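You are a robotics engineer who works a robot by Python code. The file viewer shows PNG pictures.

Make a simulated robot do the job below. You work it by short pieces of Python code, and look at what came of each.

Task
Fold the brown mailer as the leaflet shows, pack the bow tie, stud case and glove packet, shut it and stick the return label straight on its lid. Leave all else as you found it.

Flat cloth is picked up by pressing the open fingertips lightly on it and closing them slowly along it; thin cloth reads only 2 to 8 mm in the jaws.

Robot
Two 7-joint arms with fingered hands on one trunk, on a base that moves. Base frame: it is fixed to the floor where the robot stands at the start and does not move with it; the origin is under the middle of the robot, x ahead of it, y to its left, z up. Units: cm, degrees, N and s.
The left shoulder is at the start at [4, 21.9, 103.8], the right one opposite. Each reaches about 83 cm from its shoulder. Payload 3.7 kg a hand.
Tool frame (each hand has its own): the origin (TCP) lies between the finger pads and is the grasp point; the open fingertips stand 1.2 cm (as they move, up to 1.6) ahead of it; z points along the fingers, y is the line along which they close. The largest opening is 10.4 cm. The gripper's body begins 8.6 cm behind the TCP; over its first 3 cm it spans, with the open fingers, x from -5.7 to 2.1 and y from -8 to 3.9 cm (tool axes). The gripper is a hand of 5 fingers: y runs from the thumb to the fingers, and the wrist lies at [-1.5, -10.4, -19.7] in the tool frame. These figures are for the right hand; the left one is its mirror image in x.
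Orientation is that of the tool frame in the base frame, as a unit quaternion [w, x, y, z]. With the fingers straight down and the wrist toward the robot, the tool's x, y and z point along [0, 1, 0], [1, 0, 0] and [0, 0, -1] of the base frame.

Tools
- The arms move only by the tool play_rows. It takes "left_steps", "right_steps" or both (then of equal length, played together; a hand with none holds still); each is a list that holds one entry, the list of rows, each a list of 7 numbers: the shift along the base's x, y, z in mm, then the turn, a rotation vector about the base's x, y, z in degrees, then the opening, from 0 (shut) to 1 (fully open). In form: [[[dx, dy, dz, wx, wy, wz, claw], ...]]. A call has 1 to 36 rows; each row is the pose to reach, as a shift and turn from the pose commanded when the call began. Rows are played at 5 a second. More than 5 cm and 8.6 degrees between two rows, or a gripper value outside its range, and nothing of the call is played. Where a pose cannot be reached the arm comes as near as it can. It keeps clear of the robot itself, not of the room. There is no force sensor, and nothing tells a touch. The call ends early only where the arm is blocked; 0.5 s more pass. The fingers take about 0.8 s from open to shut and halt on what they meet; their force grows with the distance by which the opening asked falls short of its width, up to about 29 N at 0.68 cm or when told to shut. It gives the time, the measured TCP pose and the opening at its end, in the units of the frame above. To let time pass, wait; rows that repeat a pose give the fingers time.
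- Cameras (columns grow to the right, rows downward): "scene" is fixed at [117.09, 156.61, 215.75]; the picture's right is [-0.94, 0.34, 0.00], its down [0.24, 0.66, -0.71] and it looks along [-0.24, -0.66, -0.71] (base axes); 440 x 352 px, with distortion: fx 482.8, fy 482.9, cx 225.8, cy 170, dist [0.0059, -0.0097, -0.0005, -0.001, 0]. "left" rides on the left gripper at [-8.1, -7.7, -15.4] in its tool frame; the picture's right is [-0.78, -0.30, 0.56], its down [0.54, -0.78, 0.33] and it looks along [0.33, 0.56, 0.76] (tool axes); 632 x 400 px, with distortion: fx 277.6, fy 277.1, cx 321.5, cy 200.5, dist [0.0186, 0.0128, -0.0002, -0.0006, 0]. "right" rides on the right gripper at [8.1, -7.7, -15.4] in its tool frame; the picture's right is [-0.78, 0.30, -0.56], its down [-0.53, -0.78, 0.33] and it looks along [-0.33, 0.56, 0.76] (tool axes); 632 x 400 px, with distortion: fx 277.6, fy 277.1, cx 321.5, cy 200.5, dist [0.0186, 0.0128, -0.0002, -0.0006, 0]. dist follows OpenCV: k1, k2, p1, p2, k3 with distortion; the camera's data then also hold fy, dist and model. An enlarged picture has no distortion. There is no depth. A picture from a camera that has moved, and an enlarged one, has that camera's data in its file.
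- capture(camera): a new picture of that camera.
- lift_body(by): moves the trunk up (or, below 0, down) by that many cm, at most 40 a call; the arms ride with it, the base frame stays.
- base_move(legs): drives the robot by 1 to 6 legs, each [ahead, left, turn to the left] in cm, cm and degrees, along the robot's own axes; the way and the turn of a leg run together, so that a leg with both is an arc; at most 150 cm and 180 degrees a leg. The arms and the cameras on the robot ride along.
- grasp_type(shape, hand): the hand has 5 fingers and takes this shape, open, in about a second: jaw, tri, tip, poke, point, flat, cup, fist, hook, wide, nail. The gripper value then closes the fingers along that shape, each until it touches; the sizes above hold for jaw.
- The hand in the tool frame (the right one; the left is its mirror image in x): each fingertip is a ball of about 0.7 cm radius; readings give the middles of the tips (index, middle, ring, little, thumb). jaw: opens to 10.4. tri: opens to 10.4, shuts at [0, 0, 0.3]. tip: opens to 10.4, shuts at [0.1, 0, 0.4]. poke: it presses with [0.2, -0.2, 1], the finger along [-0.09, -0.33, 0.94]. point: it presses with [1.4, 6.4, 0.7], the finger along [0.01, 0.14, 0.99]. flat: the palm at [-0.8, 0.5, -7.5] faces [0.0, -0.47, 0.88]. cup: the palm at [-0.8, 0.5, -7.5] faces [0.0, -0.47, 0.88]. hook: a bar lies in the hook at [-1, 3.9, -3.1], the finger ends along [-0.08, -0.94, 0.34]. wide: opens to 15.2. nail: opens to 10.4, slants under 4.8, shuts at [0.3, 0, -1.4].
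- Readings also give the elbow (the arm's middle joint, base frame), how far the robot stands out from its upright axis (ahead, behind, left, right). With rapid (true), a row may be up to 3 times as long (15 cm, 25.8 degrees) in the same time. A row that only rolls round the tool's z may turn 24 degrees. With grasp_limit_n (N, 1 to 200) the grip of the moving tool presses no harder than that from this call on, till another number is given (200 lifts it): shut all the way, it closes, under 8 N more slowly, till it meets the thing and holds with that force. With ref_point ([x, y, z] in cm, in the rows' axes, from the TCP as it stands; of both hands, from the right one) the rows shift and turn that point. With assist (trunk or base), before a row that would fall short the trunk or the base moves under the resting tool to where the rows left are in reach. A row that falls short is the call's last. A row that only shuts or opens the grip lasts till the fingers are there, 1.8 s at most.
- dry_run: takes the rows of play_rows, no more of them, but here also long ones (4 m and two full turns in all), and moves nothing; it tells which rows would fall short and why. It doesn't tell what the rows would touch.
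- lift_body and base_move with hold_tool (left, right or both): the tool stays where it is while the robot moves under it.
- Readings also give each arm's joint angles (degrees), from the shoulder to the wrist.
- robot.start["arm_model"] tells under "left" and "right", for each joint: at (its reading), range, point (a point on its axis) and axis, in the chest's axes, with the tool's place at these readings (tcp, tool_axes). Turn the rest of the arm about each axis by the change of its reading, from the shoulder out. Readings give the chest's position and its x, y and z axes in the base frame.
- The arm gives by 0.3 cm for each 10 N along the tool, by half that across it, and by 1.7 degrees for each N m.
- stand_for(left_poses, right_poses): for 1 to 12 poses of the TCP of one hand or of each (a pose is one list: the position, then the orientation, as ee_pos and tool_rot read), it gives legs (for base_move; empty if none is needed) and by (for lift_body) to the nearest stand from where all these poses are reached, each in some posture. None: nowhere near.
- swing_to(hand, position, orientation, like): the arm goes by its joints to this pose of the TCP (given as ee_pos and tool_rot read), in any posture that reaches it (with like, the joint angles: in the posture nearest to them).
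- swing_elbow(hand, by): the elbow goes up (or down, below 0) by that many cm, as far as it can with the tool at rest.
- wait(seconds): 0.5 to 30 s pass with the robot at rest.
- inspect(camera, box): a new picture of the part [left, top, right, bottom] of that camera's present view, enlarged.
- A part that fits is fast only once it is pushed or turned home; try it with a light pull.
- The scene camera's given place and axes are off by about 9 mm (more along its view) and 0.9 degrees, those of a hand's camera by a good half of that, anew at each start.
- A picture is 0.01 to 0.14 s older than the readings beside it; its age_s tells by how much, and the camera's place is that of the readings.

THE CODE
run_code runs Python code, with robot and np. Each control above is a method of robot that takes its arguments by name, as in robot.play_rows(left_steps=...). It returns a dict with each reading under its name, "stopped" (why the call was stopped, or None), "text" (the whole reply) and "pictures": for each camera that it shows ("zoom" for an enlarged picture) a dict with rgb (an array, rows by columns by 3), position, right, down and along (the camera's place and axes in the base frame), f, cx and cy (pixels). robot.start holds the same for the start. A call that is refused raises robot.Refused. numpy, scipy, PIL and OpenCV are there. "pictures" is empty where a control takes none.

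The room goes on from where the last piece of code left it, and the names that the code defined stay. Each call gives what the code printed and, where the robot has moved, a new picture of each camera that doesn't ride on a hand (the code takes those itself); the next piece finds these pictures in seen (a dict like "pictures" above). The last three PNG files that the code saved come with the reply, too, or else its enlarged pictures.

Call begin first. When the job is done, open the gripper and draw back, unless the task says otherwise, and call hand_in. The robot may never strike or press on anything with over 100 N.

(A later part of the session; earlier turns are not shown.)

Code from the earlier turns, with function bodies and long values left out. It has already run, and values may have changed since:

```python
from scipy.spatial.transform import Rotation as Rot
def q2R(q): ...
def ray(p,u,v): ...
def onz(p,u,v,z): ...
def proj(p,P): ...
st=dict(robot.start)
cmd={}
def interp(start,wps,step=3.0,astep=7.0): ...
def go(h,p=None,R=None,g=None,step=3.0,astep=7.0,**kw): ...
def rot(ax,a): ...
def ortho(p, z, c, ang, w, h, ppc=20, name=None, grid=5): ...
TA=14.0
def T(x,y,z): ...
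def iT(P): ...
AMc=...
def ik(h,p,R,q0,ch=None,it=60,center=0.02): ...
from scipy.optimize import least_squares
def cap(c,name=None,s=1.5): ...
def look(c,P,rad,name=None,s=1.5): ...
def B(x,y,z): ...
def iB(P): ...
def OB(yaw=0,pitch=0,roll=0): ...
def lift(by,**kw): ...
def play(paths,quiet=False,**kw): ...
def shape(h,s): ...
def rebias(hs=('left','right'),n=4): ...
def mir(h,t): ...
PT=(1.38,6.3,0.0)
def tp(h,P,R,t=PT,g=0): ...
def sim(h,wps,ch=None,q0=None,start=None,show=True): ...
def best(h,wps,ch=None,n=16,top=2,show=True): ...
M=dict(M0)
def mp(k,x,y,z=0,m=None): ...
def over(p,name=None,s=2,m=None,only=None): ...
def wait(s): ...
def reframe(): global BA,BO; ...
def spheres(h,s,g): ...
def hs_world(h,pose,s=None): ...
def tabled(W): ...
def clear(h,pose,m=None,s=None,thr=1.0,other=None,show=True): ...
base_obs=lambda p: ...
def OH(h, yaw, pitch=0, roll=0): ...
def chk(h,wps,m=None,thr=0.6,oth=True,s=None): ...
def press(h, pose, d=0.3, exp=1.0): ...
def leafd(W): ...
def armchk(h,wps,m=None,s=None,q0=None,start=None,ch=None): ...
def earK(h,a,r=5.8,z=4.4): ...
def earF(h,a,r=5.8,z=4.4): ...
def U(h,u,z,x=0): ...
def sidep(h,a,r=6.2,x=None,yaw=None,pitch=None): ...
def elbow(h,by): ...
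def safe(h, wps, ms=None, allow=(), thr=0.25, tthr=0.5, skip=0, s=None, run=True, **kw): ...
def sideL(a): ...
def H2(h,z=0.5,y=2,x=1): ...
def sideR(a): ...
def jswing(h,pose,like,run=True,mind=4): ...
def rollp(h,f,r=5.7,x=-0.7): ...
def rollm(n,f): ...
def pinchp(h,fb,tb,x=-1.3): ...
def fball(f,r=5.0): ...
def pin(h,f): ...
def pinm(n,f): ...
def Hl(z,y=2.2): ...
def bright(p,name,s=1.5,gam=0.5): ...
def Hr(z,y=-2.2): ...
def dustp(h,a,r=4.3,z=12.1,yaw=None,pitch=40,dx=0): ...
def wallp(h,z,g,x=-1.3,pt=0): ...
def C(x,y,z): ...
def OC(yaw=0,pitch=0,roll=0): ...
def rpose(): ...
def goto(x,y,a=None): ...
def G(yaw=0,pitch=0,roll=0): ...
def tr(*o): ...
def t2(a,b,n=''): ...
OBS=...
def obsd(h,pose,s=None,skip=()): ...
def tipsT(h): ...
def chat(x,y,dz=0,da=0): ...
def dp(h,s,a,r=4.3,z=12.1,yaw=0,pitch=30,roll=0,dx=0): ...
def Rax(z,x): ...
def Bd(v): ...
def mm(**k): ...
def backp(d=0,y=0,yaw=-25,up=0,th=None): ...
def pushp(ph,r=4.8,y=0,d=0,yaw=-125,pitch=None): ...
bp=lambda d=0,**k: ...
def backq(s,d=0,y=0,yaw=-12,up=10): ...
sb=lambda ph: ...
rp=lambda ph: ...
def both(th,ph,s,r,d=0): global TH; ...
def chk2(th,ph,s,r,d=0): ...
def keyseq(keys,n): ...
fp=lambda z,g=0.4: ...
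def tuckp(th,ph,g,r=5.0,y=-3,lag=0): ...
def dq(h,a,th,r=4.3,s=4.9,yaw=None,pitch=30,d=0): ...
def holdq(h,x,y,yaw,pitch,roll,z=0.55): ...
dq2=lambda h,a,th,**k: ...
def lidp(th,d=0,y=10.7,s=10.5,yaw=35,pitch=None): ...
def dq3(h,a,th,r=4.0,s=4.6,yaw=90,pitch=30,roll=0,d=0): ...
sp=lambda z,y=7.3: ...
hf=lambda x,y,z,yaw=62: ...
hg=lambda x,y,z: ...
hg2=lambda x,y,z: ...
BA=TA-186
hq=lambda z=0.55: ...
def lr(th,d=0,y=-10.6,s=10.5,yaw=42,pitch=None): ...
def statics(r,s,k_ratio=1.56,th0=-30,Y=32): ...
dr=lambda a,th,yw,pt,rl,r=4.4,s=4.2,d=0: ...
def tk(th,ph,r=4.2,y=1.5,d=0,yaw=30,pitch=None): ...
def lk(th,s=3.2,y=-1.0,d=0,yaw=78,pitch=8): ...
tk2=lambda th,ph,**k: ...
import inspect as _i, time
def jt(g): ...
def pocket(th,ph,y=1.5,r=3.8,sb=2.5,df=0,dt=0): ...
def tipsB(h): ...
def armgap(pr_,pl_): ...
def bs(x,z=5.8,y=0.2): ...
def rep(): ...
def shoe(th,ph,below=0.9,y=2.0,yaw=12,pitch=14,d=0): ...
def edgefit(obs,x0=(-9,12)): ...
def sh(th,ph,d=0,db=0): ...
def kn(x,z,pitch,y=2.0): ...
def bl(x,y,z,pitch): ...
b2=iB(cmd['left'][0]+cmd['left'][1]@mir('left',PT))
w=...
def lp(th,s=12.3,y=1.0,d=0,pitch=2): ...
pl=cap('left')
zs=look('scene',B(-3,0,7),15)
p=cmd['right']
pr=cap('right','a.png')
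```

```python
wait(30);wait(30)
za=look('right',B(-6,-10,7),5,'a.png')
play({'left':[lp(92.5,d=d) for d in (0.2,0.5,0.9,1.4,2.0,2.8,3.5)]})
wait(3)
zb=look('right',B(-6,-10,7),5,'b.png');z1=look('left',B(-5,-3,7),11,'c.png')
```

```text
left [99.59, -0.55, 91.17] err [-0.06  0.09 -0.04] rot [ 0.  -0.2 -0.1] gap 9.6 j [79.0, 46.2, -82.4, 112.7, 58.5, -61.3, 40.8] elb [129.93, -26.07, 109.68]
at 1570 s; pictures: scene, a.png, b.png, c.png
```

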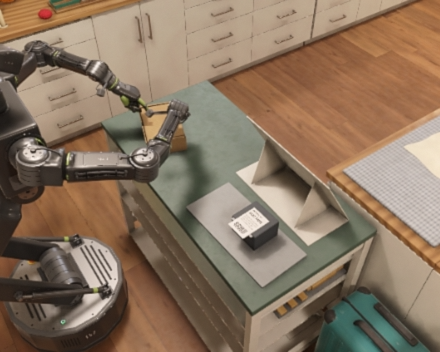

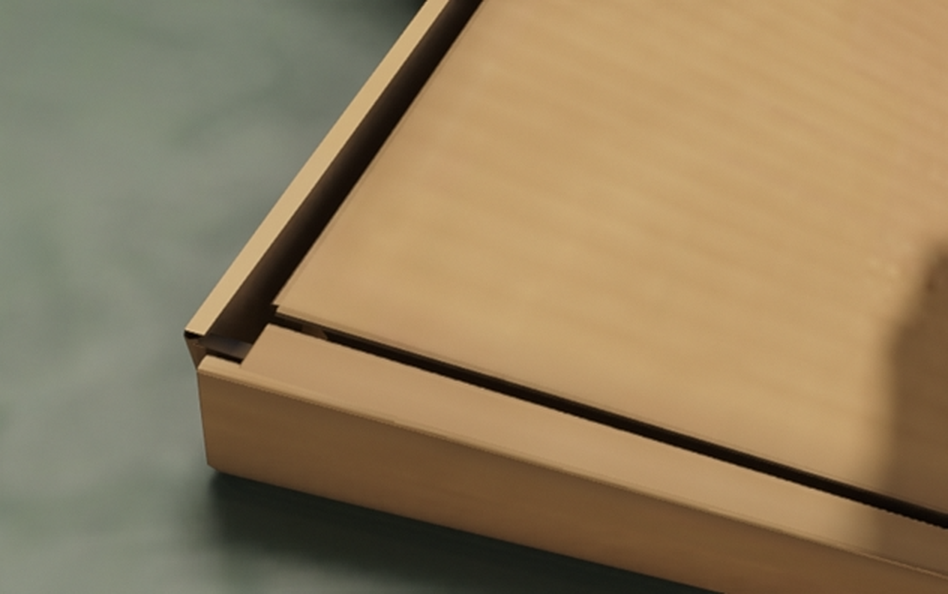

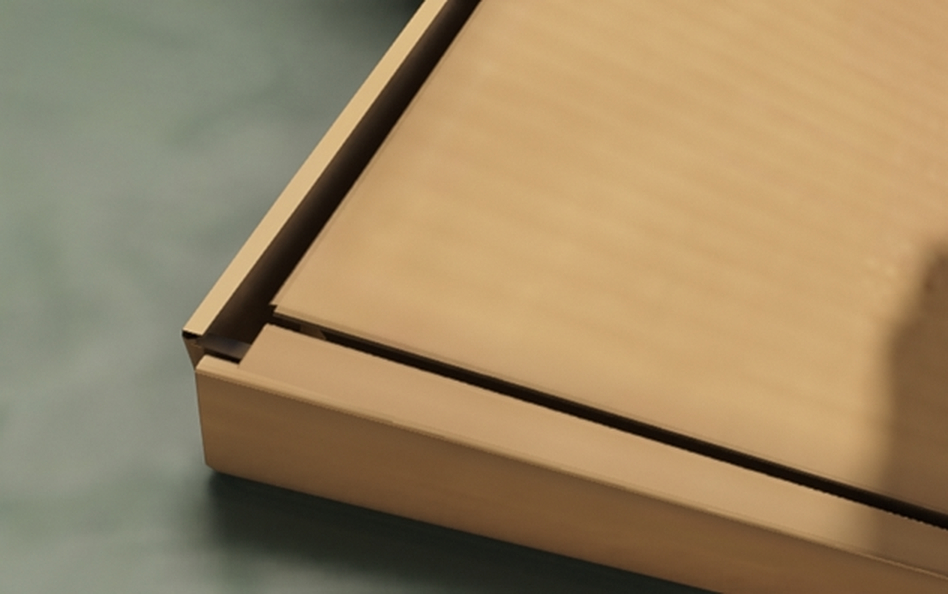

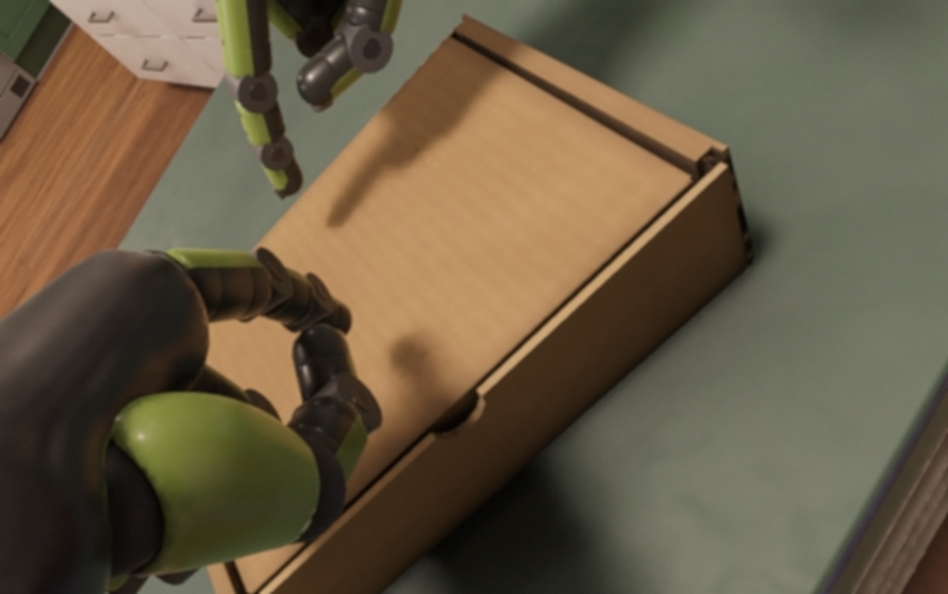

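```python
M.update(lid=92.8,tuck=86,F=86.5)
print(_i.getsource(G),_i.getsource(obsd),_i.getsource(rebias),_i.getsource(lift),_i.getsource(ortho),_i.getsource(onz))
wl=[(cmd['left'][0]+np.array([0,0,5]),cmd['left'][1],0),(T(32,-16,104),G(0,10),0)]
wr=[(cmd['right'][0]+np.array([0,0,6]),cmd['right'][1],0),(T(28,12,104),G(0,10),0)]
print(sim('left',wl),sim('right',wr))
safe('left',wl);safe('right',wr)
zs=look('scene',B(0,0,7),15,'a.png');zl=look('scene',T(20,57,88),10,'b.png')
```

```text
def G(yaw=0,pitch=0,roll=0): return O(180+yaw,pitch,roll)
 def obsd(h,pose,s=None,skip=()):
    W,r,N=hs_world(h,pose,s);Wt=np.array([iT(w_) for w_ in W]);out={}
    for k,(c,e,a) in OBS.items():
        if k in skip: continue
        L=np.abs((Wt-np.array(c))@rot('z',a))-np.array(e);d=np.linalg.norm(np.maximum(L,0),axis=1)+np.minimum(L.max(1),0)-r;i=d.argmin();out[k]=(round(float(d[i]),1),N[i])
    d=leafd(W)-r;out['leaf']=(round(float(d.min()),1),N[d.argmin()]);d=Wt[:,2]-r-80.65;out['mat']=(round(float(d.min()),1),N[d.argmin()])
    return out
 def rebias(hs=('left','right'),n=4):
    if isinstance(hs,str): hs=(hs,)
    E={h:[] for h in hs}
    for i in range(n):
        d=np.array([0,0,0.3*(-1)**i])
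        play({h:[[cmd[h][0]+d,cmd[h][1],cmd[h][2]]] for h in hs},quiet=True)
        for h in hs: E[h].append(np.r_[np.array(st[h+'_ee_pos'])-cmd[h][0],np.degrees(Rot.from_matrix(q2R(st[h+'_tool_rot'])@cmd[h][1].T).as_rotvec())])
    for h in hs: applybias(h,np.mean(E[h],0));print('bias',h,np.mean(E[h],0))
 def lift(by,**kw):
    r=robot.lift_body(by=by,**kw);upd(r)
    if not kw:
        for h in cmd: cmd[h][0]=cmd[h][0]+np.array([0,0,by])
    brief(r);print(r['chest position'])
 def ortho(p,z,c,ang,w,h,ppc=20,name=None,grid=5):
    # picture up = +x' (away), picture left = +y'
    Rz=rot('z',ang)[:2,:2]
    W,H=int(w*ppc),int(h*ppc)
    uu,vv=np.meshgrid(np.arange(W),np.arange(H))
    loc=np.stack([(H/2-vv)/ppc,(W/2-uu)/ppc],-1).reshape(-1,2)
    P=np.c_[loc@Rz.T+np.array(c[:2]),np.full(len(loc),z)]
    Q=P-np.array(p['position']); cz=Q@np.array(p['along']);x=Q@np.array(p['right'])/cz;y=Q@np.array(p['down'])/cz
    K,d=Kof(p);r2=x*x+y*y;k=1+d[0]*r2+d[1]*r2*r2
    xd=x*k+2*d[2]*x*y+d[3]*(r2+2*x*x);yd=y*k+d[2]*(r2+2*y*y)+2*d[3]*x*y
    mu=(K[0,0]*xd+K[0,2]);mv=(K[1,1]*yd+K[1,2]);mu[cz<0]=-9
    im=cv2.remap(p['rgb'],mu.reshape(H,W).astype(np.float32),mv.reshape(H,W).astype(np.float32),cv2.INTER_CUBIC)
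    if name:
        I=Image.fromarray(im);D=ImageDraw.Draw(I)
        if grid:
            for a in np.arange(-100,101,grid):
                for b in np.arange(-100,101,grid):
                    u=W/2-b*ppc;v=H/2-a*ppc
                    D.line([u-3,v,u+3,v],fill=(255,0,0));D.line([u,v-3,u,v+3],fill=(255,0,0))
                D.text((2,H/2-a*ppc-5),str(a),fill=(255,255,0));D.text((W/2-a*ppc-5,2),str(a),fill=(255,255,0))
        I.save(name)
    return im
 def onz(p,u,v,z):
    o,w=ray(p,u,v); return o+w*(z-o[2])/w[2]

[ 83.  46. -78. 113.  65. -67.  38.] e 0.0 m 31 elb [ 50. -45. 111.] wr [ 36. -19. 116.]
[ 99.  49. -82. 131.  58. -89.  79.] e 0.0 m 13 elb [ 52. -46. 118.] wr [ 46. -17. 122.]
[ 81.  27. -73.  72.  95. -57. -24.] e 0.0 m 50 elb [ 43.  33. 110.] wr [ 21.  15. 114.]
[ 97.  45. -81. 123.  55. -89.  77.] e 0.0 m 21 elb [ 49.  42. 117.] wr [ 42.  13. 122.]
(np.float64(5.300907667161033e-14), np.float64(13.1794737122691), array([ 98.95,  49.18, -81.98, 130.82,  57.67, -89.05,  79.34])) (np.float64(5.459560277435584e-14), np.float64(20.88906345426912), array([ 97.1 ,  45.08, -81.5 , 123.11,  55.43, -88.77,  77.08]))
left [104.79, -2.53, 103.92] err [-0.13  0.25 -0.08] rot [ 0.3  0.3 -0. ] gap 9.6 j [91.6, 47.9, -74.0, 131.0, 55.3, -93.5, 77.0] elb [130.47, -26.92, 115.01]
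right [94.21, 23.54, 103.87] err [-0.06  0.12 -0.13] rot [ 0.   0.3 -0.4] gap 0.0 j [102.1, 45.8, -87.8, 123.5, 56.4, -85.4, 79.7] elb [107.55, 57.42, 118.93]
at 1575 s; pictures: scene, a.png, b.png
```

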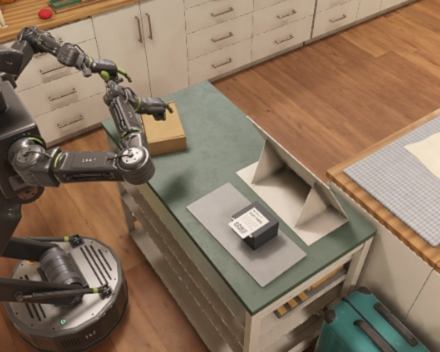

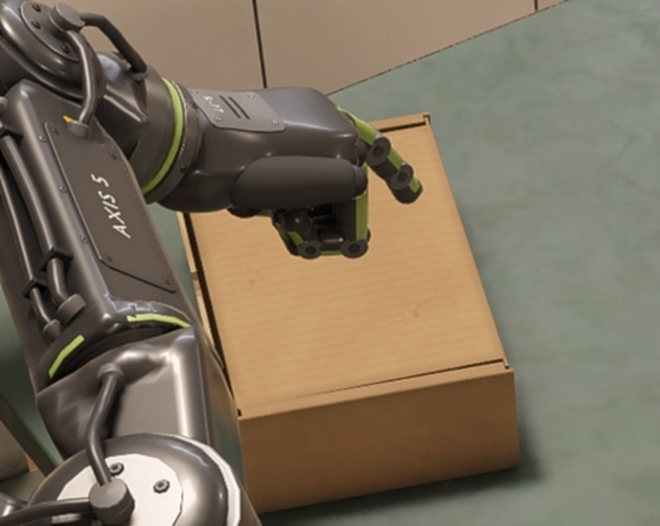

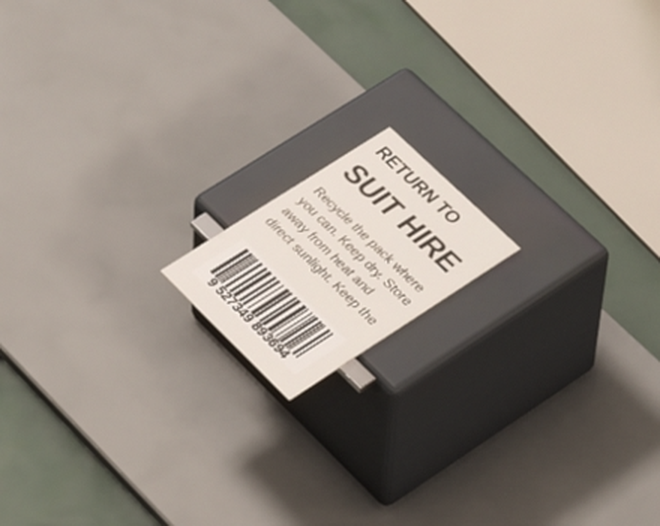

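```python
print(OBS);print(AMc['right'][5])
LA=4.3
def lab(d,pitch,g,dz=0,dy=0): # d: pinch point from the barcode end, toward the far end
    u=rot('z',LA)@np.array([1.,0,0]);e=np.array([25.82,57.55,88.3]);R=G(LA,pitch)
    return (T(*(e-d*u+np.array([0,dy,dz])))-R@np.array([0,0,0.35]),R,g)
for p in (50,60,70,80):
    for g in (0.0,0.25): print(p,g,obsd('right',lab(1.3,p,g),'tip'))
for x,y,dz in [(80,42,0),(80,36,0),(80,42,-8),(82,38,-8)]:
    print(x,y,dz);best('right',[lab(-5,65,0.3),lab(1.3,65,0.3),lab(1.3,65,0.3,8)],chat(x,y,dz))
def put(x,z,pitch,y=0,g=0): 
    R=OB(0,pitch);return (B(x,y,z)-R@np.array([0,0,0.35]),R,g)
for x,y,dz in [(80,-20,0),(80,-26,0),(80,-26,-8),(80,-32,-8)]:
    print(x,y,dz);best('right',[put(-4.4,16,65),put(-4.4,9,65),put(-10,10,65)],chat(x,y,dz))
```

```text
{'disp': ((16.55, 57.2, 84.3), (5.6, 5.7, 3.7), 4.0), 'label': ((20.15, 57.1, 88.2), (5.7, 3.8, 0.2), 4.3)}
[[ -66.  170.]
 [ -23.  147.]
 [-147.  147.]
 [   2.  144.]
 [-164.  164.]
 [-115.  115.]
 [-172.  172.]]
50 0.0 {'disp': (1.4, 'idxTIP'), 'label': (-0.9, 'thumb2'), 'leaf': (27.1, 'mid1'), 'mat': (6.7, 'thumbTIP')}
50 0.25 {'disp': (1.4, 'idxTIP'), 'label': (0.6, 'thumbTIP'), 'leaf': (26.4, 'idx1'), 'mat': (5.3, 'thumbTIP')}
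60 0.0 {'disp': (1.5, 'idxTIP'), 'label': (-0.8, 'thumb2'), 'leaf': (27.8, 'mid1'), 'mat': (3.8, 'wrist')}
60 0.25 {'disp': (1.7, 'idxTIP'), 'label': (0.8, 'thumbTIP'), 'leaf': (26.9, 'idx2'), 'mat': (3.8, 'wrist')}
70 0.0 {'disp': (1.5, 'idxTIP'), 'label': (-0.7, 'thumbTIP'), 'leaf': (28.5, 'idx2'), 'mat': (-0.1, 'wrist')}
70 0.25 {'disp': (2.0, 'idxTIP'), 'label': (1.0, 'thumbTIP'), 'leaf': (27.4, 'idx2'), 'mat': (-0.1, 'wrist')}
80 0.0 {'disp': (1.6, 'idxTIP'), 'label': (-0.7, 'thumbTIP'), 'leaf': (28.8, 'idxTIP'), 'mat': (-4.0, 'wrist')}
80 0.25 {'disp': (2.1, 'thumbTIP'), 'label': (1.1, 'thumbTIP'), 'leaf': (27.9, 'idxTIP'), 'mat': (-4.0, 'wrist')}
80 42 0
  score 25 [-10.  20. -20. 118.  98.  24. -88.] -> [  14.   33.  -34.  119.  129.   41. -104.] elb [79. 74. 84.]
  score 25 [ 31.  51. -79. 118. -67. -71. 109.] -> [ 32.  46. -59. 119. -52. -57.  94.] elb [64. 87. 96.]
80 36 0
  score 25 [ 35.  61. -83. 118. -69. -70. 120.] -> [ 33.  58. -60. 119. -53. -54. 105.] elb [ 65.  85. 100.]
  score 25 [-15.  20.  -7. 118. -87. -12. 102.] -> [  5.  35. -19. 119. -45. -29.  74.] elb [81. 69. 84.]
80 42 -8
  score 14 [ 33.  54. -70. 130. -55. -68.  96.] -> [ 40.  48. -54. 127. -35. -60.  81.] elb [64. 88. 89.]
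  score 14 [ 10.  44. -43. 130. 123.  53. -96.] -> [  36.   46.  -50.  127.  145.   58. -103.] elb [70. 85. 83.]
82 38 -8
  score 17 [ 34.  61. -68. 127. -55. -63. 104.] -> [ 41.  54. -54. 123. -34. -54.  88.] elb [67. 87. 92.]
  score 17 [ 11.  51. -40. 127. 125.  49. -88.] -> [ 38.  53. -50. 123. 146.  52. -95.] elb [72. 84. 86.]
80 -20 0
  score 33 [ 36.  24. -62. 108. -57. -82.  79.] -> [ 16.  17. -53. 107. -76. -73.  81.] elb [58. 13. 90.]
  score 32 [  17.   10.  -38.  108.  110.   60. -112.] -> [   7.    9.  -42.  107.   97.   61. -102.] elb [65.  6. 84.]
80 -26 0
  score 32 [ 21.  25. -42. 112. -60. -65.  75.] -> [  8.  22. -42. 112. -75. -64.  82.] elb [64.  8. 87.]
  score 32 [  14.   17.  -31.  112.  116.   56. -111.] -> [   3.   16.  -34.  112.  101.   55. -100.] elb [66.  4. 85.]
80 -26 -8
  score 21 [ 48.  38. -64. 120. -41. -87.  77.] -> [ 22.  29. -50. 123. -60. -78.  71.] elb [55. 14. 89.]
  score 21 [  27.   23.  -36.  120.  131.   68. -121.] -> [  13.   21.  -39.  123.  116.   66. -116.] elb [61.  7. 80.]
80 -32 -8
  score 17 [ 53.  51. -68. 122. -35. -83.  87.] -> [ 26.  45. -54. 127. -53. -80.  81.] elb [58. 13. 94.]
  score 17 [ 26.  35. -33. 122. -43. -66.  65.] -> [  9.  30. -31. 127. -58. -63.  69.] elb [62.  7. 83.]
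at 1575 s; pictures: none, as the robot has not moved
```

```python
goto(80,41,181)
shape('right','tri');go('right',g=0.35,quiet=True)
for p in (70,75,80,85):
    W,r,N=hs_world('right',lab(1.3,p,0.3));d=tabled(W)-r;print(p,round(float(d.min()),1),N[d.argmin()],obsd('right',lab(1.3,p,0.3))['disp'])
S,N=spheres('right','tri',0.0)
for s,n in zip(S,N):
    if n.startswith(('thumb','idxT','midT','ringT','litT')): print(n,np.round(s,2))
w=[lab(-4,30,0.35,12),lab(-5,55,0.35,6),lab(-5,78,0.35,0)]
print(sim('right',w))
```

```text
None [138.38, 63.99, -165.2] T: [ 80.2   40.26 113.87] [56.1, 35.8, 51.3, 49.4]
(array([80.2 , 40.26]), np.float64(-179.25643716352928))
tri [[0.88, 5.78, 0.31], [-0.8, 4.86, 0.53], [-2.45, -0.78, -5.63], [-3.7, -0.9, -6.35], [0.09, -5.17, 0.36]] 9.48
70 5.0 thumb2 (2.2, 'idxTIP')
75 4.0 flange (2.3, 'idxTIP')
80 2.9 flange (2.2, 'thumbTIP')
85 1.7 flange (2.0, 'thumbTIP')
idxTIP [0.9  0.22 0.41 0.7 ]
midTIP [-0.88  0.29  0.41  0.7 ]
ringTIP [-2.46 -0.7  -5.56  0.7 ]
litTIP [-3.58 -0.8  -6.19  0.7 ]
thumb0 [ 0.6 -2.6 -8.8  1.5]
thumb0 [ 0.52 -2.68 -7.37  1.33]
thumb0 [ 0.43 -2.76 -5.94  1.17]
thumb1 [ 0.35 -2.83 -4.51  1.  ]
thumb1 [ 0.28 -2.51 -3.57  0.95]
thumb1 [ 0.22 -2.19 -2.63  0.9 ]
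thumb2 [ 0.16 -1.86 -1.68  0.85]
thumb2 [ 0.12 -1.43 -1.05  0.8 ]
thumb2 [ 0.07 -0.99 -0.42  0.75]
thumbTIP [ 0.03 -0.56  0.21  0.7 ]
[ 85.  60. -88. 135.  21. -73.  82.] e 0.0 m 9 elb [ 58.  89. 112.] wr [ 49.  61. 112.]
[ 47.  59. -82. 132. -40. -71.  98.] e 0.0 m 12 elb [ 62.  89. 102.] wr [53. 61. 97.]
[ 23.  48. -72. 107. -88. -71. 122.] e 0.0 m 37 elb [66. 85. 93.] wr [52. 61. 82.]
(np.float64(4.2783161189840734e-14), np.float64(6.9570775812983925), array([ 23.08,  47.71, -72.37, 107.2 , -88.2 , -71.39, 122.16]))
at 1580 s; pictures: scene
```

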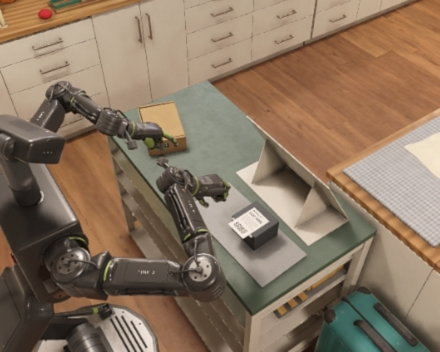

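```python
w=[lab(1,25,0.35,14),lab(-2,55,0.35,7),lab(-4,78,0.35,0.5)]
print(sim('right',w))
for p in interp(cmd['right'],w,4,20): print(min(v[0] for k,v in obsd('right',p).items() if k!='mat'),end=' ')
safe('right',w);rebias('right',2)
pr=cap('right','a.png');z1=look('right',T(22,57.3,88.3),7,'b.png');zl=look('scene',T(24,57,88),10,'c.png')
```

```text
[ 91.  54. -87. 121.  34. -69.  74.] e 0.0 m 23 elb [ 55.  87. 114.] wr [ 43.  60. 116.]
[ 52.  57. -82. 128. -36. -68.  98.] e 0.0 m 16 elb [ 61.  88. 102.] wr [50. 61. 98.]
[ 25.  47. -73. 107. -87. -71. 122.] e 0.0 m 37 elb [65. 84. 93.] wr [51. 61. 83.]
(np.float64(4.5444920586372463e-14), np.float64(13.699985919534356), array([ 24.96,  47.44, -72.71, 106.68, -86.76, -70.71, 122.  ]))
13.9 12.3 8.5 5.4 3.6 3.8 right [85.41, 68.79, 88.8] err [ 0.16  0.34 -0.07] rot [-0.3  0.1  0.2] gap 3.74 j [49.8, 48.5, -105.5, 106.6, -75.7, -88.7, 126.1] elb [106.7, 101.46, 98.59]
bias right [ 0.04  0.22 -0.16 -0.27  0.03  0.13]
at 1584 s; pictures: scene, a.png, b.png, c.png
```

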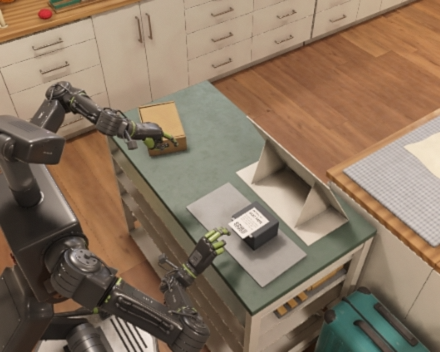

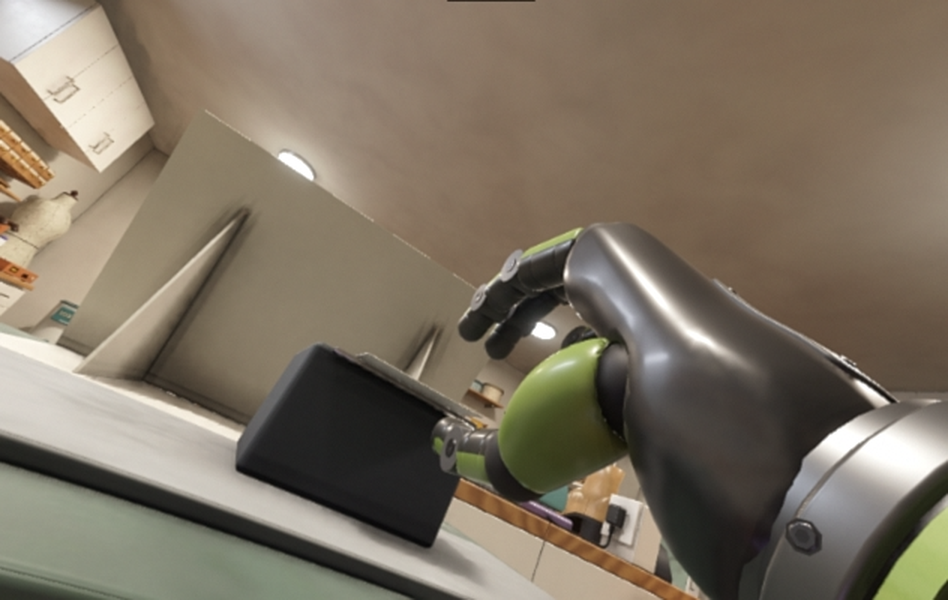

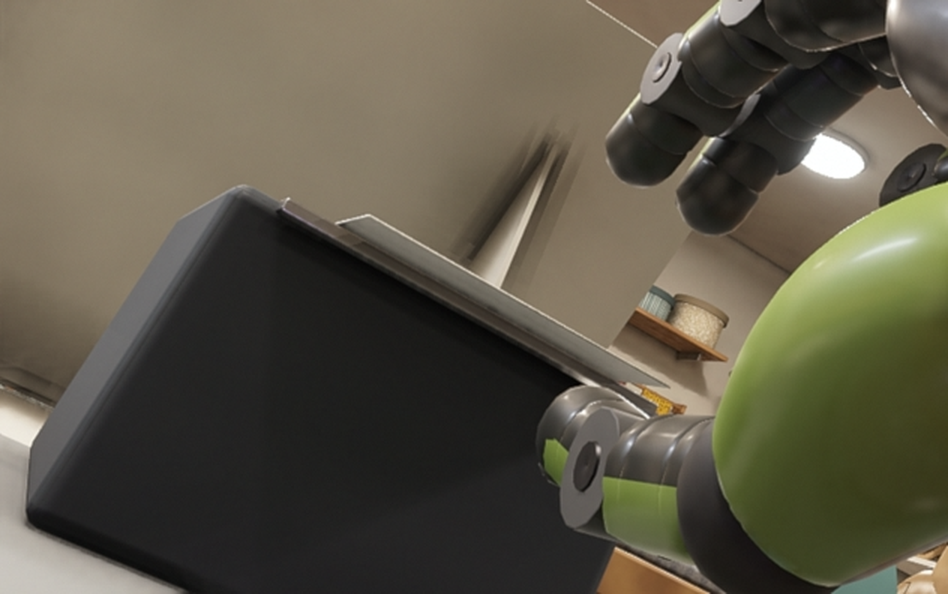

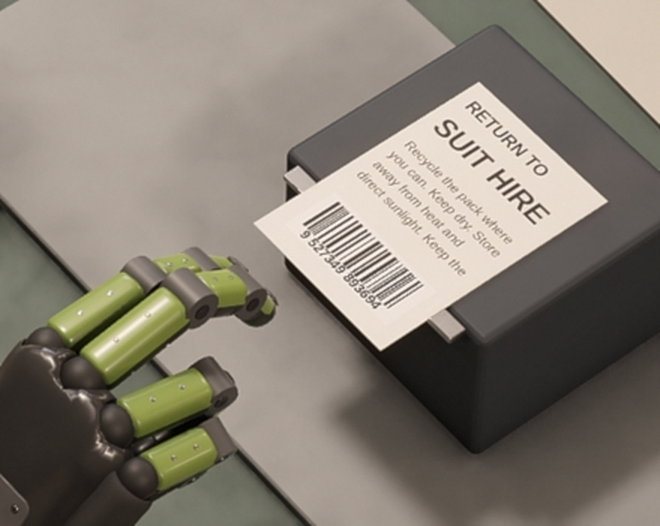

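```python
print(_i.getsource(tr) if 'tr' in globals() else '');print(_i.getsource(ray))
def tri2(*obs):
    A=np.zeros((3,3));b=np.zeros(3);rs=[]
    for p,s,u,v in obs:
        o,w=ray(p,u/s-0.5,v/s-0.5);w=w/np.linalg.norm(w);Pm=np.eye(3)-np.outer(w,w);A+=Pm;b+=Pm@o;rs.append((o,Pm))
    X=np.linalg.solve(A,b);return X,[round(float(np.linalg.norm(Pm@(X-o))),2) for o,Pm in rs]
c1,e1=tri2((z1,1.5,368,214),(zl,1.5,255,222));c2,e2=tri2((z1,1.5,669,386),(zl,1.5,381,350))
print(np.round(iT(c1),2),e1,np.round(iT(c2),2),e2,np.linalg.norm(c1-c2))
for u,v in [(255,222),(381,350),(477,82),(607,201)]: print(np.round(iT(onz(zl,u/1.5-.5,v/1.5-.5,88.2)),2))
print(tipsT('right'))
for i in (0,1,4): print(np.round((proj(z1,T(*tipsT('right')[i]))[0]+.5)*1.5),np.round((proj(zl,T(*tipsT('right')[i]))[0]+.5)*1.5))
```

```text
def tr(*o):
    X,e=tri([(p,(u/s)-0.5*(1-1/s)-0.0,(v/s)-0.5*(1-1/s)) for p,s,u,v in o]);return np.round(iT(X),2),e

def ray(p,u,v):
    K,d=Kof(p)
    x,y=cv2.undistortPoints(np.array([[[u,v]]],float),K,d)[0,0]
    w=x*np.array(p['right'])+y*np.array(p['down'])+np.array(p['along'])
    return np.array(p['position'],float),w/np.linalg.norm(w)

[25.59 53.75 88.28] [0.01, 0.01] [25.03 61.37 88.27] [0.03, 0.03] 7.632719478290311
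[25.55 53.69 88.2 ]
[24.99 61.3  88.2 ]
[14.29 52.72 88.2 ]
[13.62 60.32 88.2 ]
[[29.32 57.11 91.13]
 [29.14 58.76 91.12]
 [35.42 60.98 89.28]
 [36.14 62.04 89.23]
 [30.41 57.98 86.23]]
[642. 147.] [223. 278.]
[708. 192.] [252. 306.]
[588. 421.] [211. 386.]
at 1584 s; pictures: none, as the robot has not moved
```

```python
LA=4.7
def lab(d,pitch,g,dz=0,dy=0):
    u=rot('z',LA)@np.array([1.,0,0]);e=np.array([25.31,57.56,88.3]);R=G(LA,pitch)
    return (T(*(e-d*u+np.array([0,dy,dz])))-R@np.array([0,0,0.35]),R,g)
D0=zl
safe('right',[lab(-2,80,0.3),lab(1.5,80,0.3)],step=1.2);rebias('right',2)
go('right',*lab(1.5,80,0.14),quiet=True);wait(0.5)
print(tipsT('right')[[0,1,4]])
z1=look('right',T(24,57.3,88.3),5,'a.png');zl=look('scene',T(24,57,88),10,'b.png')
```

```text
right [79.58, 66.61, 88.49] err [0.04 0.01 0.13] rot [ 0.2 -0.1 -0.2] gap 3.23 j [52.6, 42.4, -102.8, 94.2, -73.2, -83.8, 131.5] elb [104.56, 98.32, 98.66]
bias right [-0.    0.13  0.04  0.24 -0.02 -0.25]
[[23.7  56.53 89.76]
 [23.61 58.13 89.63]
 [24.19 57.35 87.36]]
at 1588 s; pictures: scene, a.png, b.png
```

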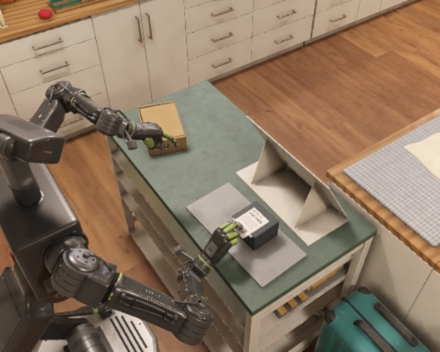

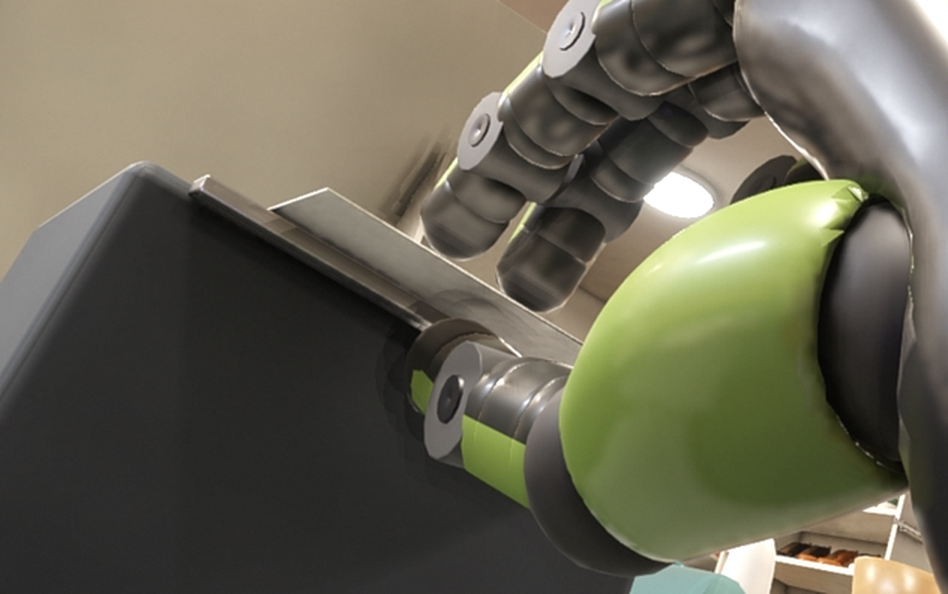

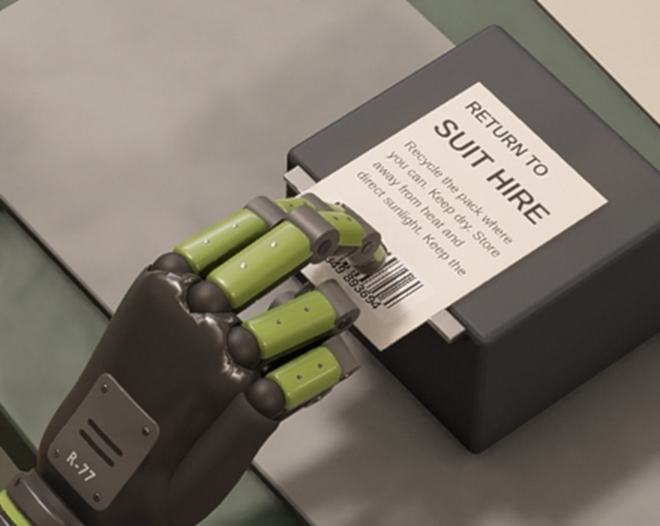

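```python
go('right',*lab(1.5,80,0.14,-0.2),quiet=True)
go('right',g=0.0,grasp_limit_n=7);wait(1)
print(tipsT('right')[[0,1,4]],st['right_fingertips'],st['right_finger_gap'])
z1=look('right',T(24,57.3,88.3),6,'a.png');zl=look('scene',T(24,57,88),10,'b.png')
```

```text
right [79.49, 66.5, 88.37] err [-0.05 -0.1   0.21] rot [-0.2 -0.1  0.3] gap 0.02 j [53.2, 42.0, -103.9, 93.3, -73.1, -84.4, 132.8] elb [104.79, 97.89, 98.85]
[[23.71 56.67 89.04]
 [23.68 58.12 89.02]
 [24.08 57.43 87.82]] [[0.7, 0.61, 0.45], [-0.75, 0.57, 0.36], [-2.54, -0.72, -6.38], [-3.57, -0.69, -6.94], [-0.03, -0.67, 0.24]] 0.03
at 1591 s; pictures: scene, a.png, b.png
```

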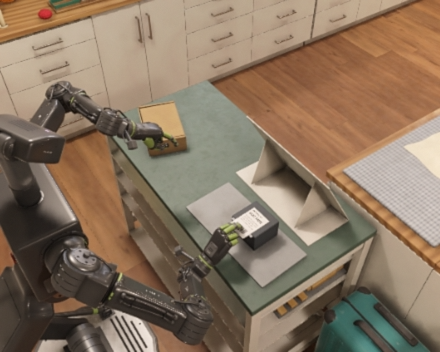

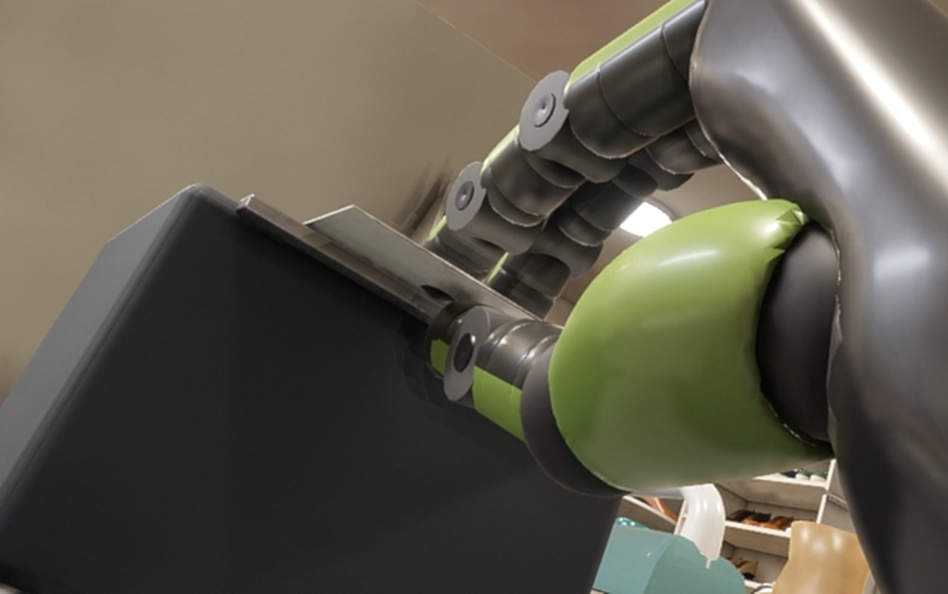

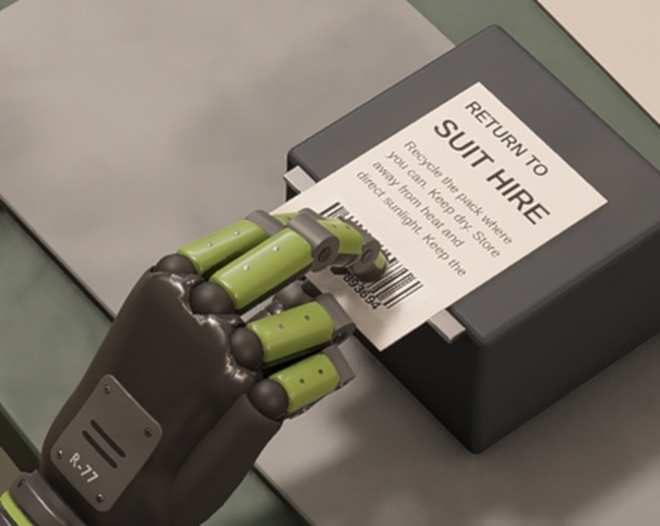

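```python
play({'right':[lab(1.5-0.15*i,80,0,-0.2+0.25*i) for i in range(1,6)]},grasp_limit_n=12)
print(tipsT('right')[[0,1,4]],st['right_finger_gap'])
z1=look('right',T(22,57.3,88.8),7,'a.png');zl=look('scene',T(24,57,88),10,'b.png')
```

```text
right [80.11, 66.86, 89.48] err [-0.14  0.02  0.07] rot [-0.2 -0.1  0.3] gap 0.02 j [53.7, 43.8, -103.6, 97.0, -73.0, -84.3, 130.9] elb [104.79, 98.78, 99.46]
[[24.43 56.64 89.96]
 [24.31 58.34 89.88]
 [24.67 57.6  88.96]] 0.02
at 1593 s; pictures: scene, a.png, b.png
```

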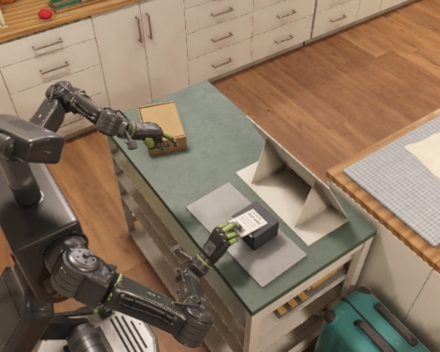

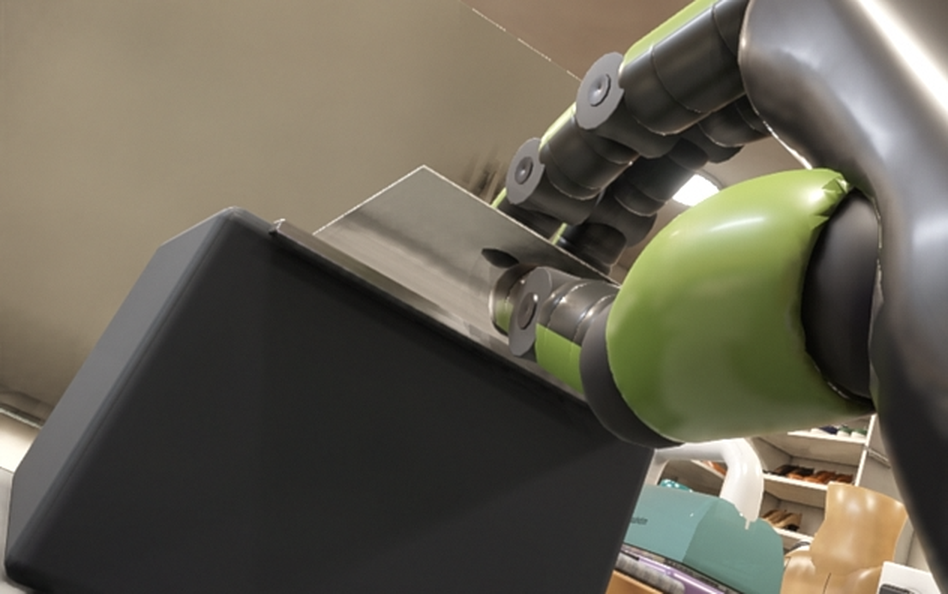

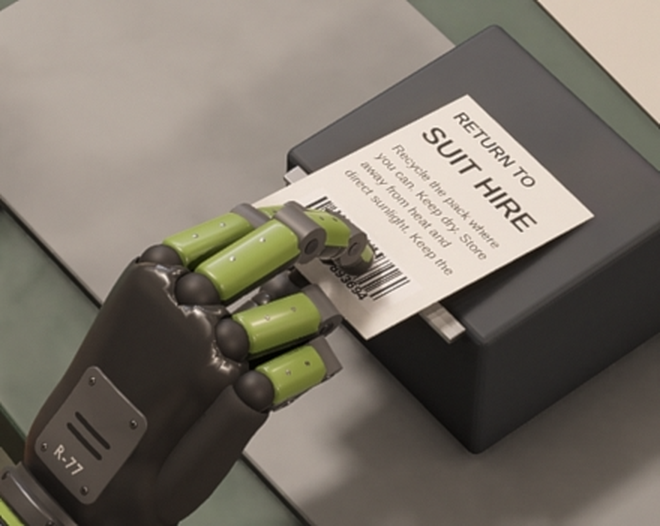

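```python
play({'right':[lab(0.75-0.1*i,80,0,1.05+0.6*i) for i in range(1,11)]})
print(tipsT('right')[[0,1,4]],st['right_finger_gap'])
z1=look('right',T(21,57.3,94),8,'a.png');zl=look('scene',T(22,57,92),10,'b.png')
```

```text
right [81.11, 66.92, 95.45] err [-0.09 -0.24  0.04] rot [-0.2 -0.   0.2] gap 0.02 j [58.6, 49.3, -102.1, 109.3, -68.9, -82.1, 123.4] elb [105.07, 100.92, 102.01]
[[25.41 56.46 95.93]
 [25.3  58.16 95.86]
 [25.66 57.41 94.93]] 0.02
at 1595 s; pictures: scene, a.png, b.png
```

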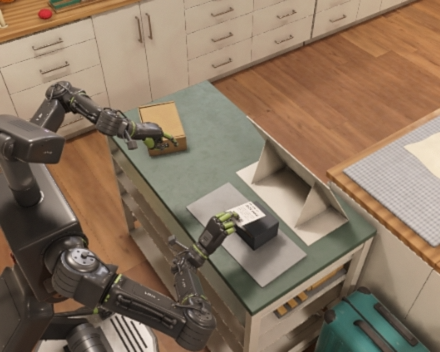

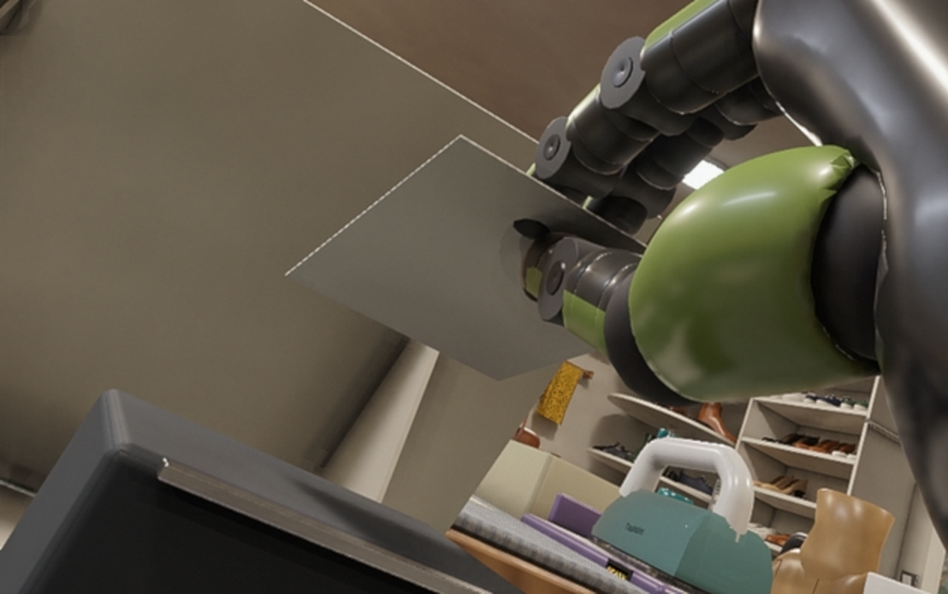

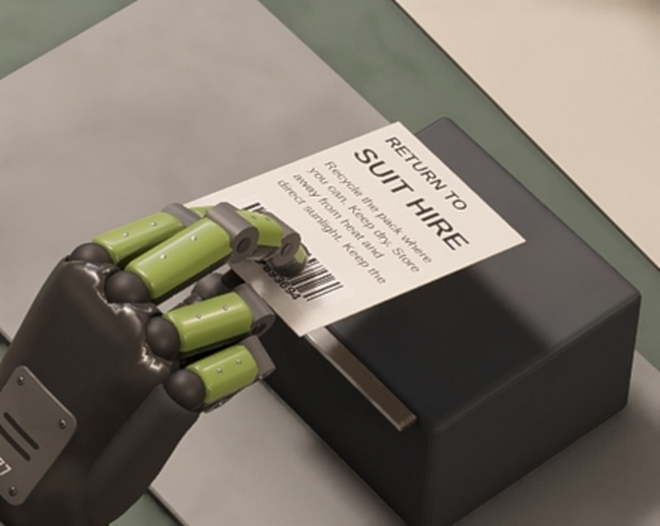

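```python
LC={'nl':(-5.7,3.8,0),'nr':(-5.7,-3.8,0),'fl':(5.7,3.8,0),'fr':(5.7,-3.8,0)}
def tool(): return np.array(st['right_ee_pos']),q2R(st['right_tool_rot'])
def fitlab(obs,R0,t0):
    def f(x):
        R=Rot.from_rotvec(x[3:]).as_matrix()@R0;return np.concatenate([(proj(p,R@np.array(LC[k])+t0+x[:3])[0]+.5)*s-np.array([u,v]) for p,s,u,v,k in obs])
    so=least_squares(f,np.zeros(6)+1e-3);R=Rot.from_rotvec(so.x[3:]).as_matrix()@R0;print('res',np.round(so.fun));return R,t0+so.x[:3]
R0=rot('z',TA+180+LA)@rot('y',12)
RLb,tLb=fitlab([(z1,1.5,461,136,'nl'),(z1,1.5,286,274,'fl'),(z1,1.5,498,379,'fr'),(zl,1.5,401,122,'fl'),(zl,1.5,527,241,'fr'),(zl,1.5,301,337,'nr'),(zl,1.5,187,203,'nl')],R0,T(21,57,94))
p,R=tool();LR=R.T@RLb;Lt=R.T@(tLb-p);print(np.round(LR,3),np.round(Lt,2))
for k,v in LC.items(): print(k,np.round(iT(RLb@np.array(v)+tLb),2))
print('ypr',Rot.from_matrix(rot('z',-TA-180)@RLb).as_euler('ZYX',degrees=True))
for i in (0,1,4): print(np.round((T(*tipsT('right')[i])-tLb)@RLb,2))
```

```text
res [-1. -1.  2. -0. -2.  1.  2. -1.  2.  1.  4. -2. -8.  3.]
[[-0.02  1.   -0.  ]
 [-0.08  0.    1.  ]
 [ 1.    0.02  0.08]] [-0.24 -0.28  4.5 ]
nl [27.11 53.81 95.83]
nr [26.64 61.39 95.83]
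fl [16.1  53.11 92.97]
fr [15.62 60.7  92.96]
ypr [ 3.6  14.56  0.05]
[-4.24  1.05  0.48]
[-4.22 -0.66  0.41]
[-4.29  0.11 -0.56]
at 1595 s; pictures: none, as the robot has not moved
```

```python
def labpose(far,tilt,yaw=0,g=0):
    # far: world point of the middle of the far edge; tilt nose-down; yaw against the box
    RL=rot('z',BA+yaw)@rot('y',tilt);c=far-RL@np.array([5.7,0,0]);R=RL@LR.T;return (c-R@Lt,R,g)
def pin(x,y,z,yaw=60,pitch=5): return tp('left',B(x,y,z),OH('left',yaw,pitch))
wr=[labpose(B(6.05,0,13),18),labpose(B(6.05,0,7.3),18)];wr.append((wr[-1][0]+Bd([-5,0,0.5]),wr[-1][1],0.1))
clear('right',wr[1],M,None,2)
for yaw in (40,60,80): clear('left',pin(5,0,8.2,yaw),M,None,1.5,other=(wr[1],))
qr=np.array(st['right_joint angles'])
for x,y in [(76,-14),(76,-20),(79,-14),(79,-20),(74,-20),(74,-26)]:
    print(x,y);ch=chat(x,y,0)
    q,e,P=ik('right',wr[0][0],wr[0][1],qr,ch,it=40,center=0.1);sim('right',wr[1:],ch,q,start=list(wr[0]))
    for yaw in (40,60):
        p=pin(5,0,8.2,yaw);q,e,P=ik('left',p[0],p[1],np.array([80,25,-80,65,100,-50,-20.]),ch,it=40,center=0.1);print('  L',yaw,np.round(q),round(e,1))
```

```text
[(0.5, 'F', 'thumb1'), (0.9, 'lid', 'thumb1'), (0.9, 'tuck', 'thumb1'), (1.9, 'lid', 'thumbTIP')]
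    [(0.1, 'lid', 'idxTIP'), (0.8, 'lid', 'idx2'), (3.0, 'other:idxTIP', 'thumb1')]
    [(0.1, 'lid', 'idxTIP'), (0.8, 'lid', 'idx2')]
    [(0.1, 'lid', 'idxTIP'), (0.8, 'lid', 'idx2')]
76 -14
[ 21.  11. -58.  91. -91. -74.  94.] e 0.0 m 34 elb [60. 12. 85.] wr [ 43. -12.  85.]
[ 14.  10. -59.  98. -95. -75.  89.] e 0.0 m 33 elb [63. 12. 84.] wr [ 48. -13.  85.]
  L 40 [ 73.  14. -74.  65.  78. -52. -13.] 0.0
  L 60 [ 74.   2. -62.  35.  93. -66. -56.] 0.0
76 -20
[ 18.  20. -54.  98. -88. -71.  96.] e 0.0 m 43 elb [61. 11. 86.] wr [ 43. -12.  85.]
[ 11.  19. -54. 105. -93. -72.  92.] e 0.0 m 39 elb [65. 11. 84.] wr [ 48. -13.  85.]
  L 40 [ 74.   4. -75.  57.  77. -51. -11.] 0.0
  L 60 [ 78. -12. -60.  17.  92. -64. -62.] 0.0
79 -14
[ 25.  10. -58.  86. -88. -73.  96.] e 0.0 m 33 elb [60. 12. 86.] wr [ 43. -12.  85.]
[ 19.   9. -58.  93. -92. -75.  91.] e 0.0 m 32 elb [64. 11. 85.] wr [ 48. -13.  85.]
  L 40 [ 74.   8. -71.  52.  82. -53. -23.] 0.0
  L 60 [ 82. -12. -53.   3.  92. -67. -76.] 1.2
79 -20
[ 23.  19. -55.  92. -85. -71.  99.] e 0.0 m 42 elb [62. 11. 86.] wr [ 43. -12.  85.]
[ 16.  18. -54. 100. -90. -72.  93.] e 0.0 m 41 elb [65. 10. 85.] wr [ 48. -13.  85.]
  L 40 [ 75.  -2. -72.  42.  81. -51. -22.] 0.0
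  L 60 [ 81. -17. -60.   3.  96. -63. -71.] 2.3
74 -20
[ 15.  21. -54. 101. -90. -71.  95.] e 0.0 m 43 elb [61. 12. 85.] wr [ 43. -12.  85.]
[  8.  19. -54. 108. -95. -72.  91.] e 0.0 m 36 elb [64. 11. 84.] wr [ 48. -13.  85.]
  L 40 [ 74.   7. -77.  64.  74. -51.  -4.] 0.0
  L 60 [ 74.  -3. -66.  37.  91. -62. -49.] 0.0
74 -26
[ 14.  30. -51. 105. -86. -71. 100.] e 0.0 m 39 elb [62. 11. 87.] wr [ 43. -12.  85.]
[  5.  29. -50. 112. -92. -71.  96.] e 0.0 m 32 elb [66. 10. 86.] wr [ 48. -13.  85.]
  L 40 [ 75.  -3. -78.  54.  73. -49.  -4.] 0.0
  L 60 [ 80. -21. -62.   8.  94. -60. -62.] 0.1
at 1595 s; pictures: none, as the robot has not moved
```

```python
p=cmd['right'];go('right',p[0]+np.array([0,0,3]),step=1,quiet=True)
goto(79,-14,181)
print(iT(np.array(st['right_ee_pos'])),iT(np.array(st['left_ee_pos'])),st['right_finger_gap'])
z1=look('right',tool()[0]+tool()[1]@Lt,8,'a.png');zs=look('scene',B(0,0,10),18,'b.png');zd=look('scene',T(24,57,88),10,'c.png')
```

```text
None [149.86, 9.89, -165.5] T: [ 78.97 -14.36 113.9 ] [55.8, 35.8, 51.2, 52.3]
(array([ 78.97, -14.36]), np.float64(-179.06046319482306))
[24.45  2.55 98.62] [ 33.94 -29.09 103.87] 0.02
at 1600 s; pictures: scene, a.png, b.png, c.png
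```

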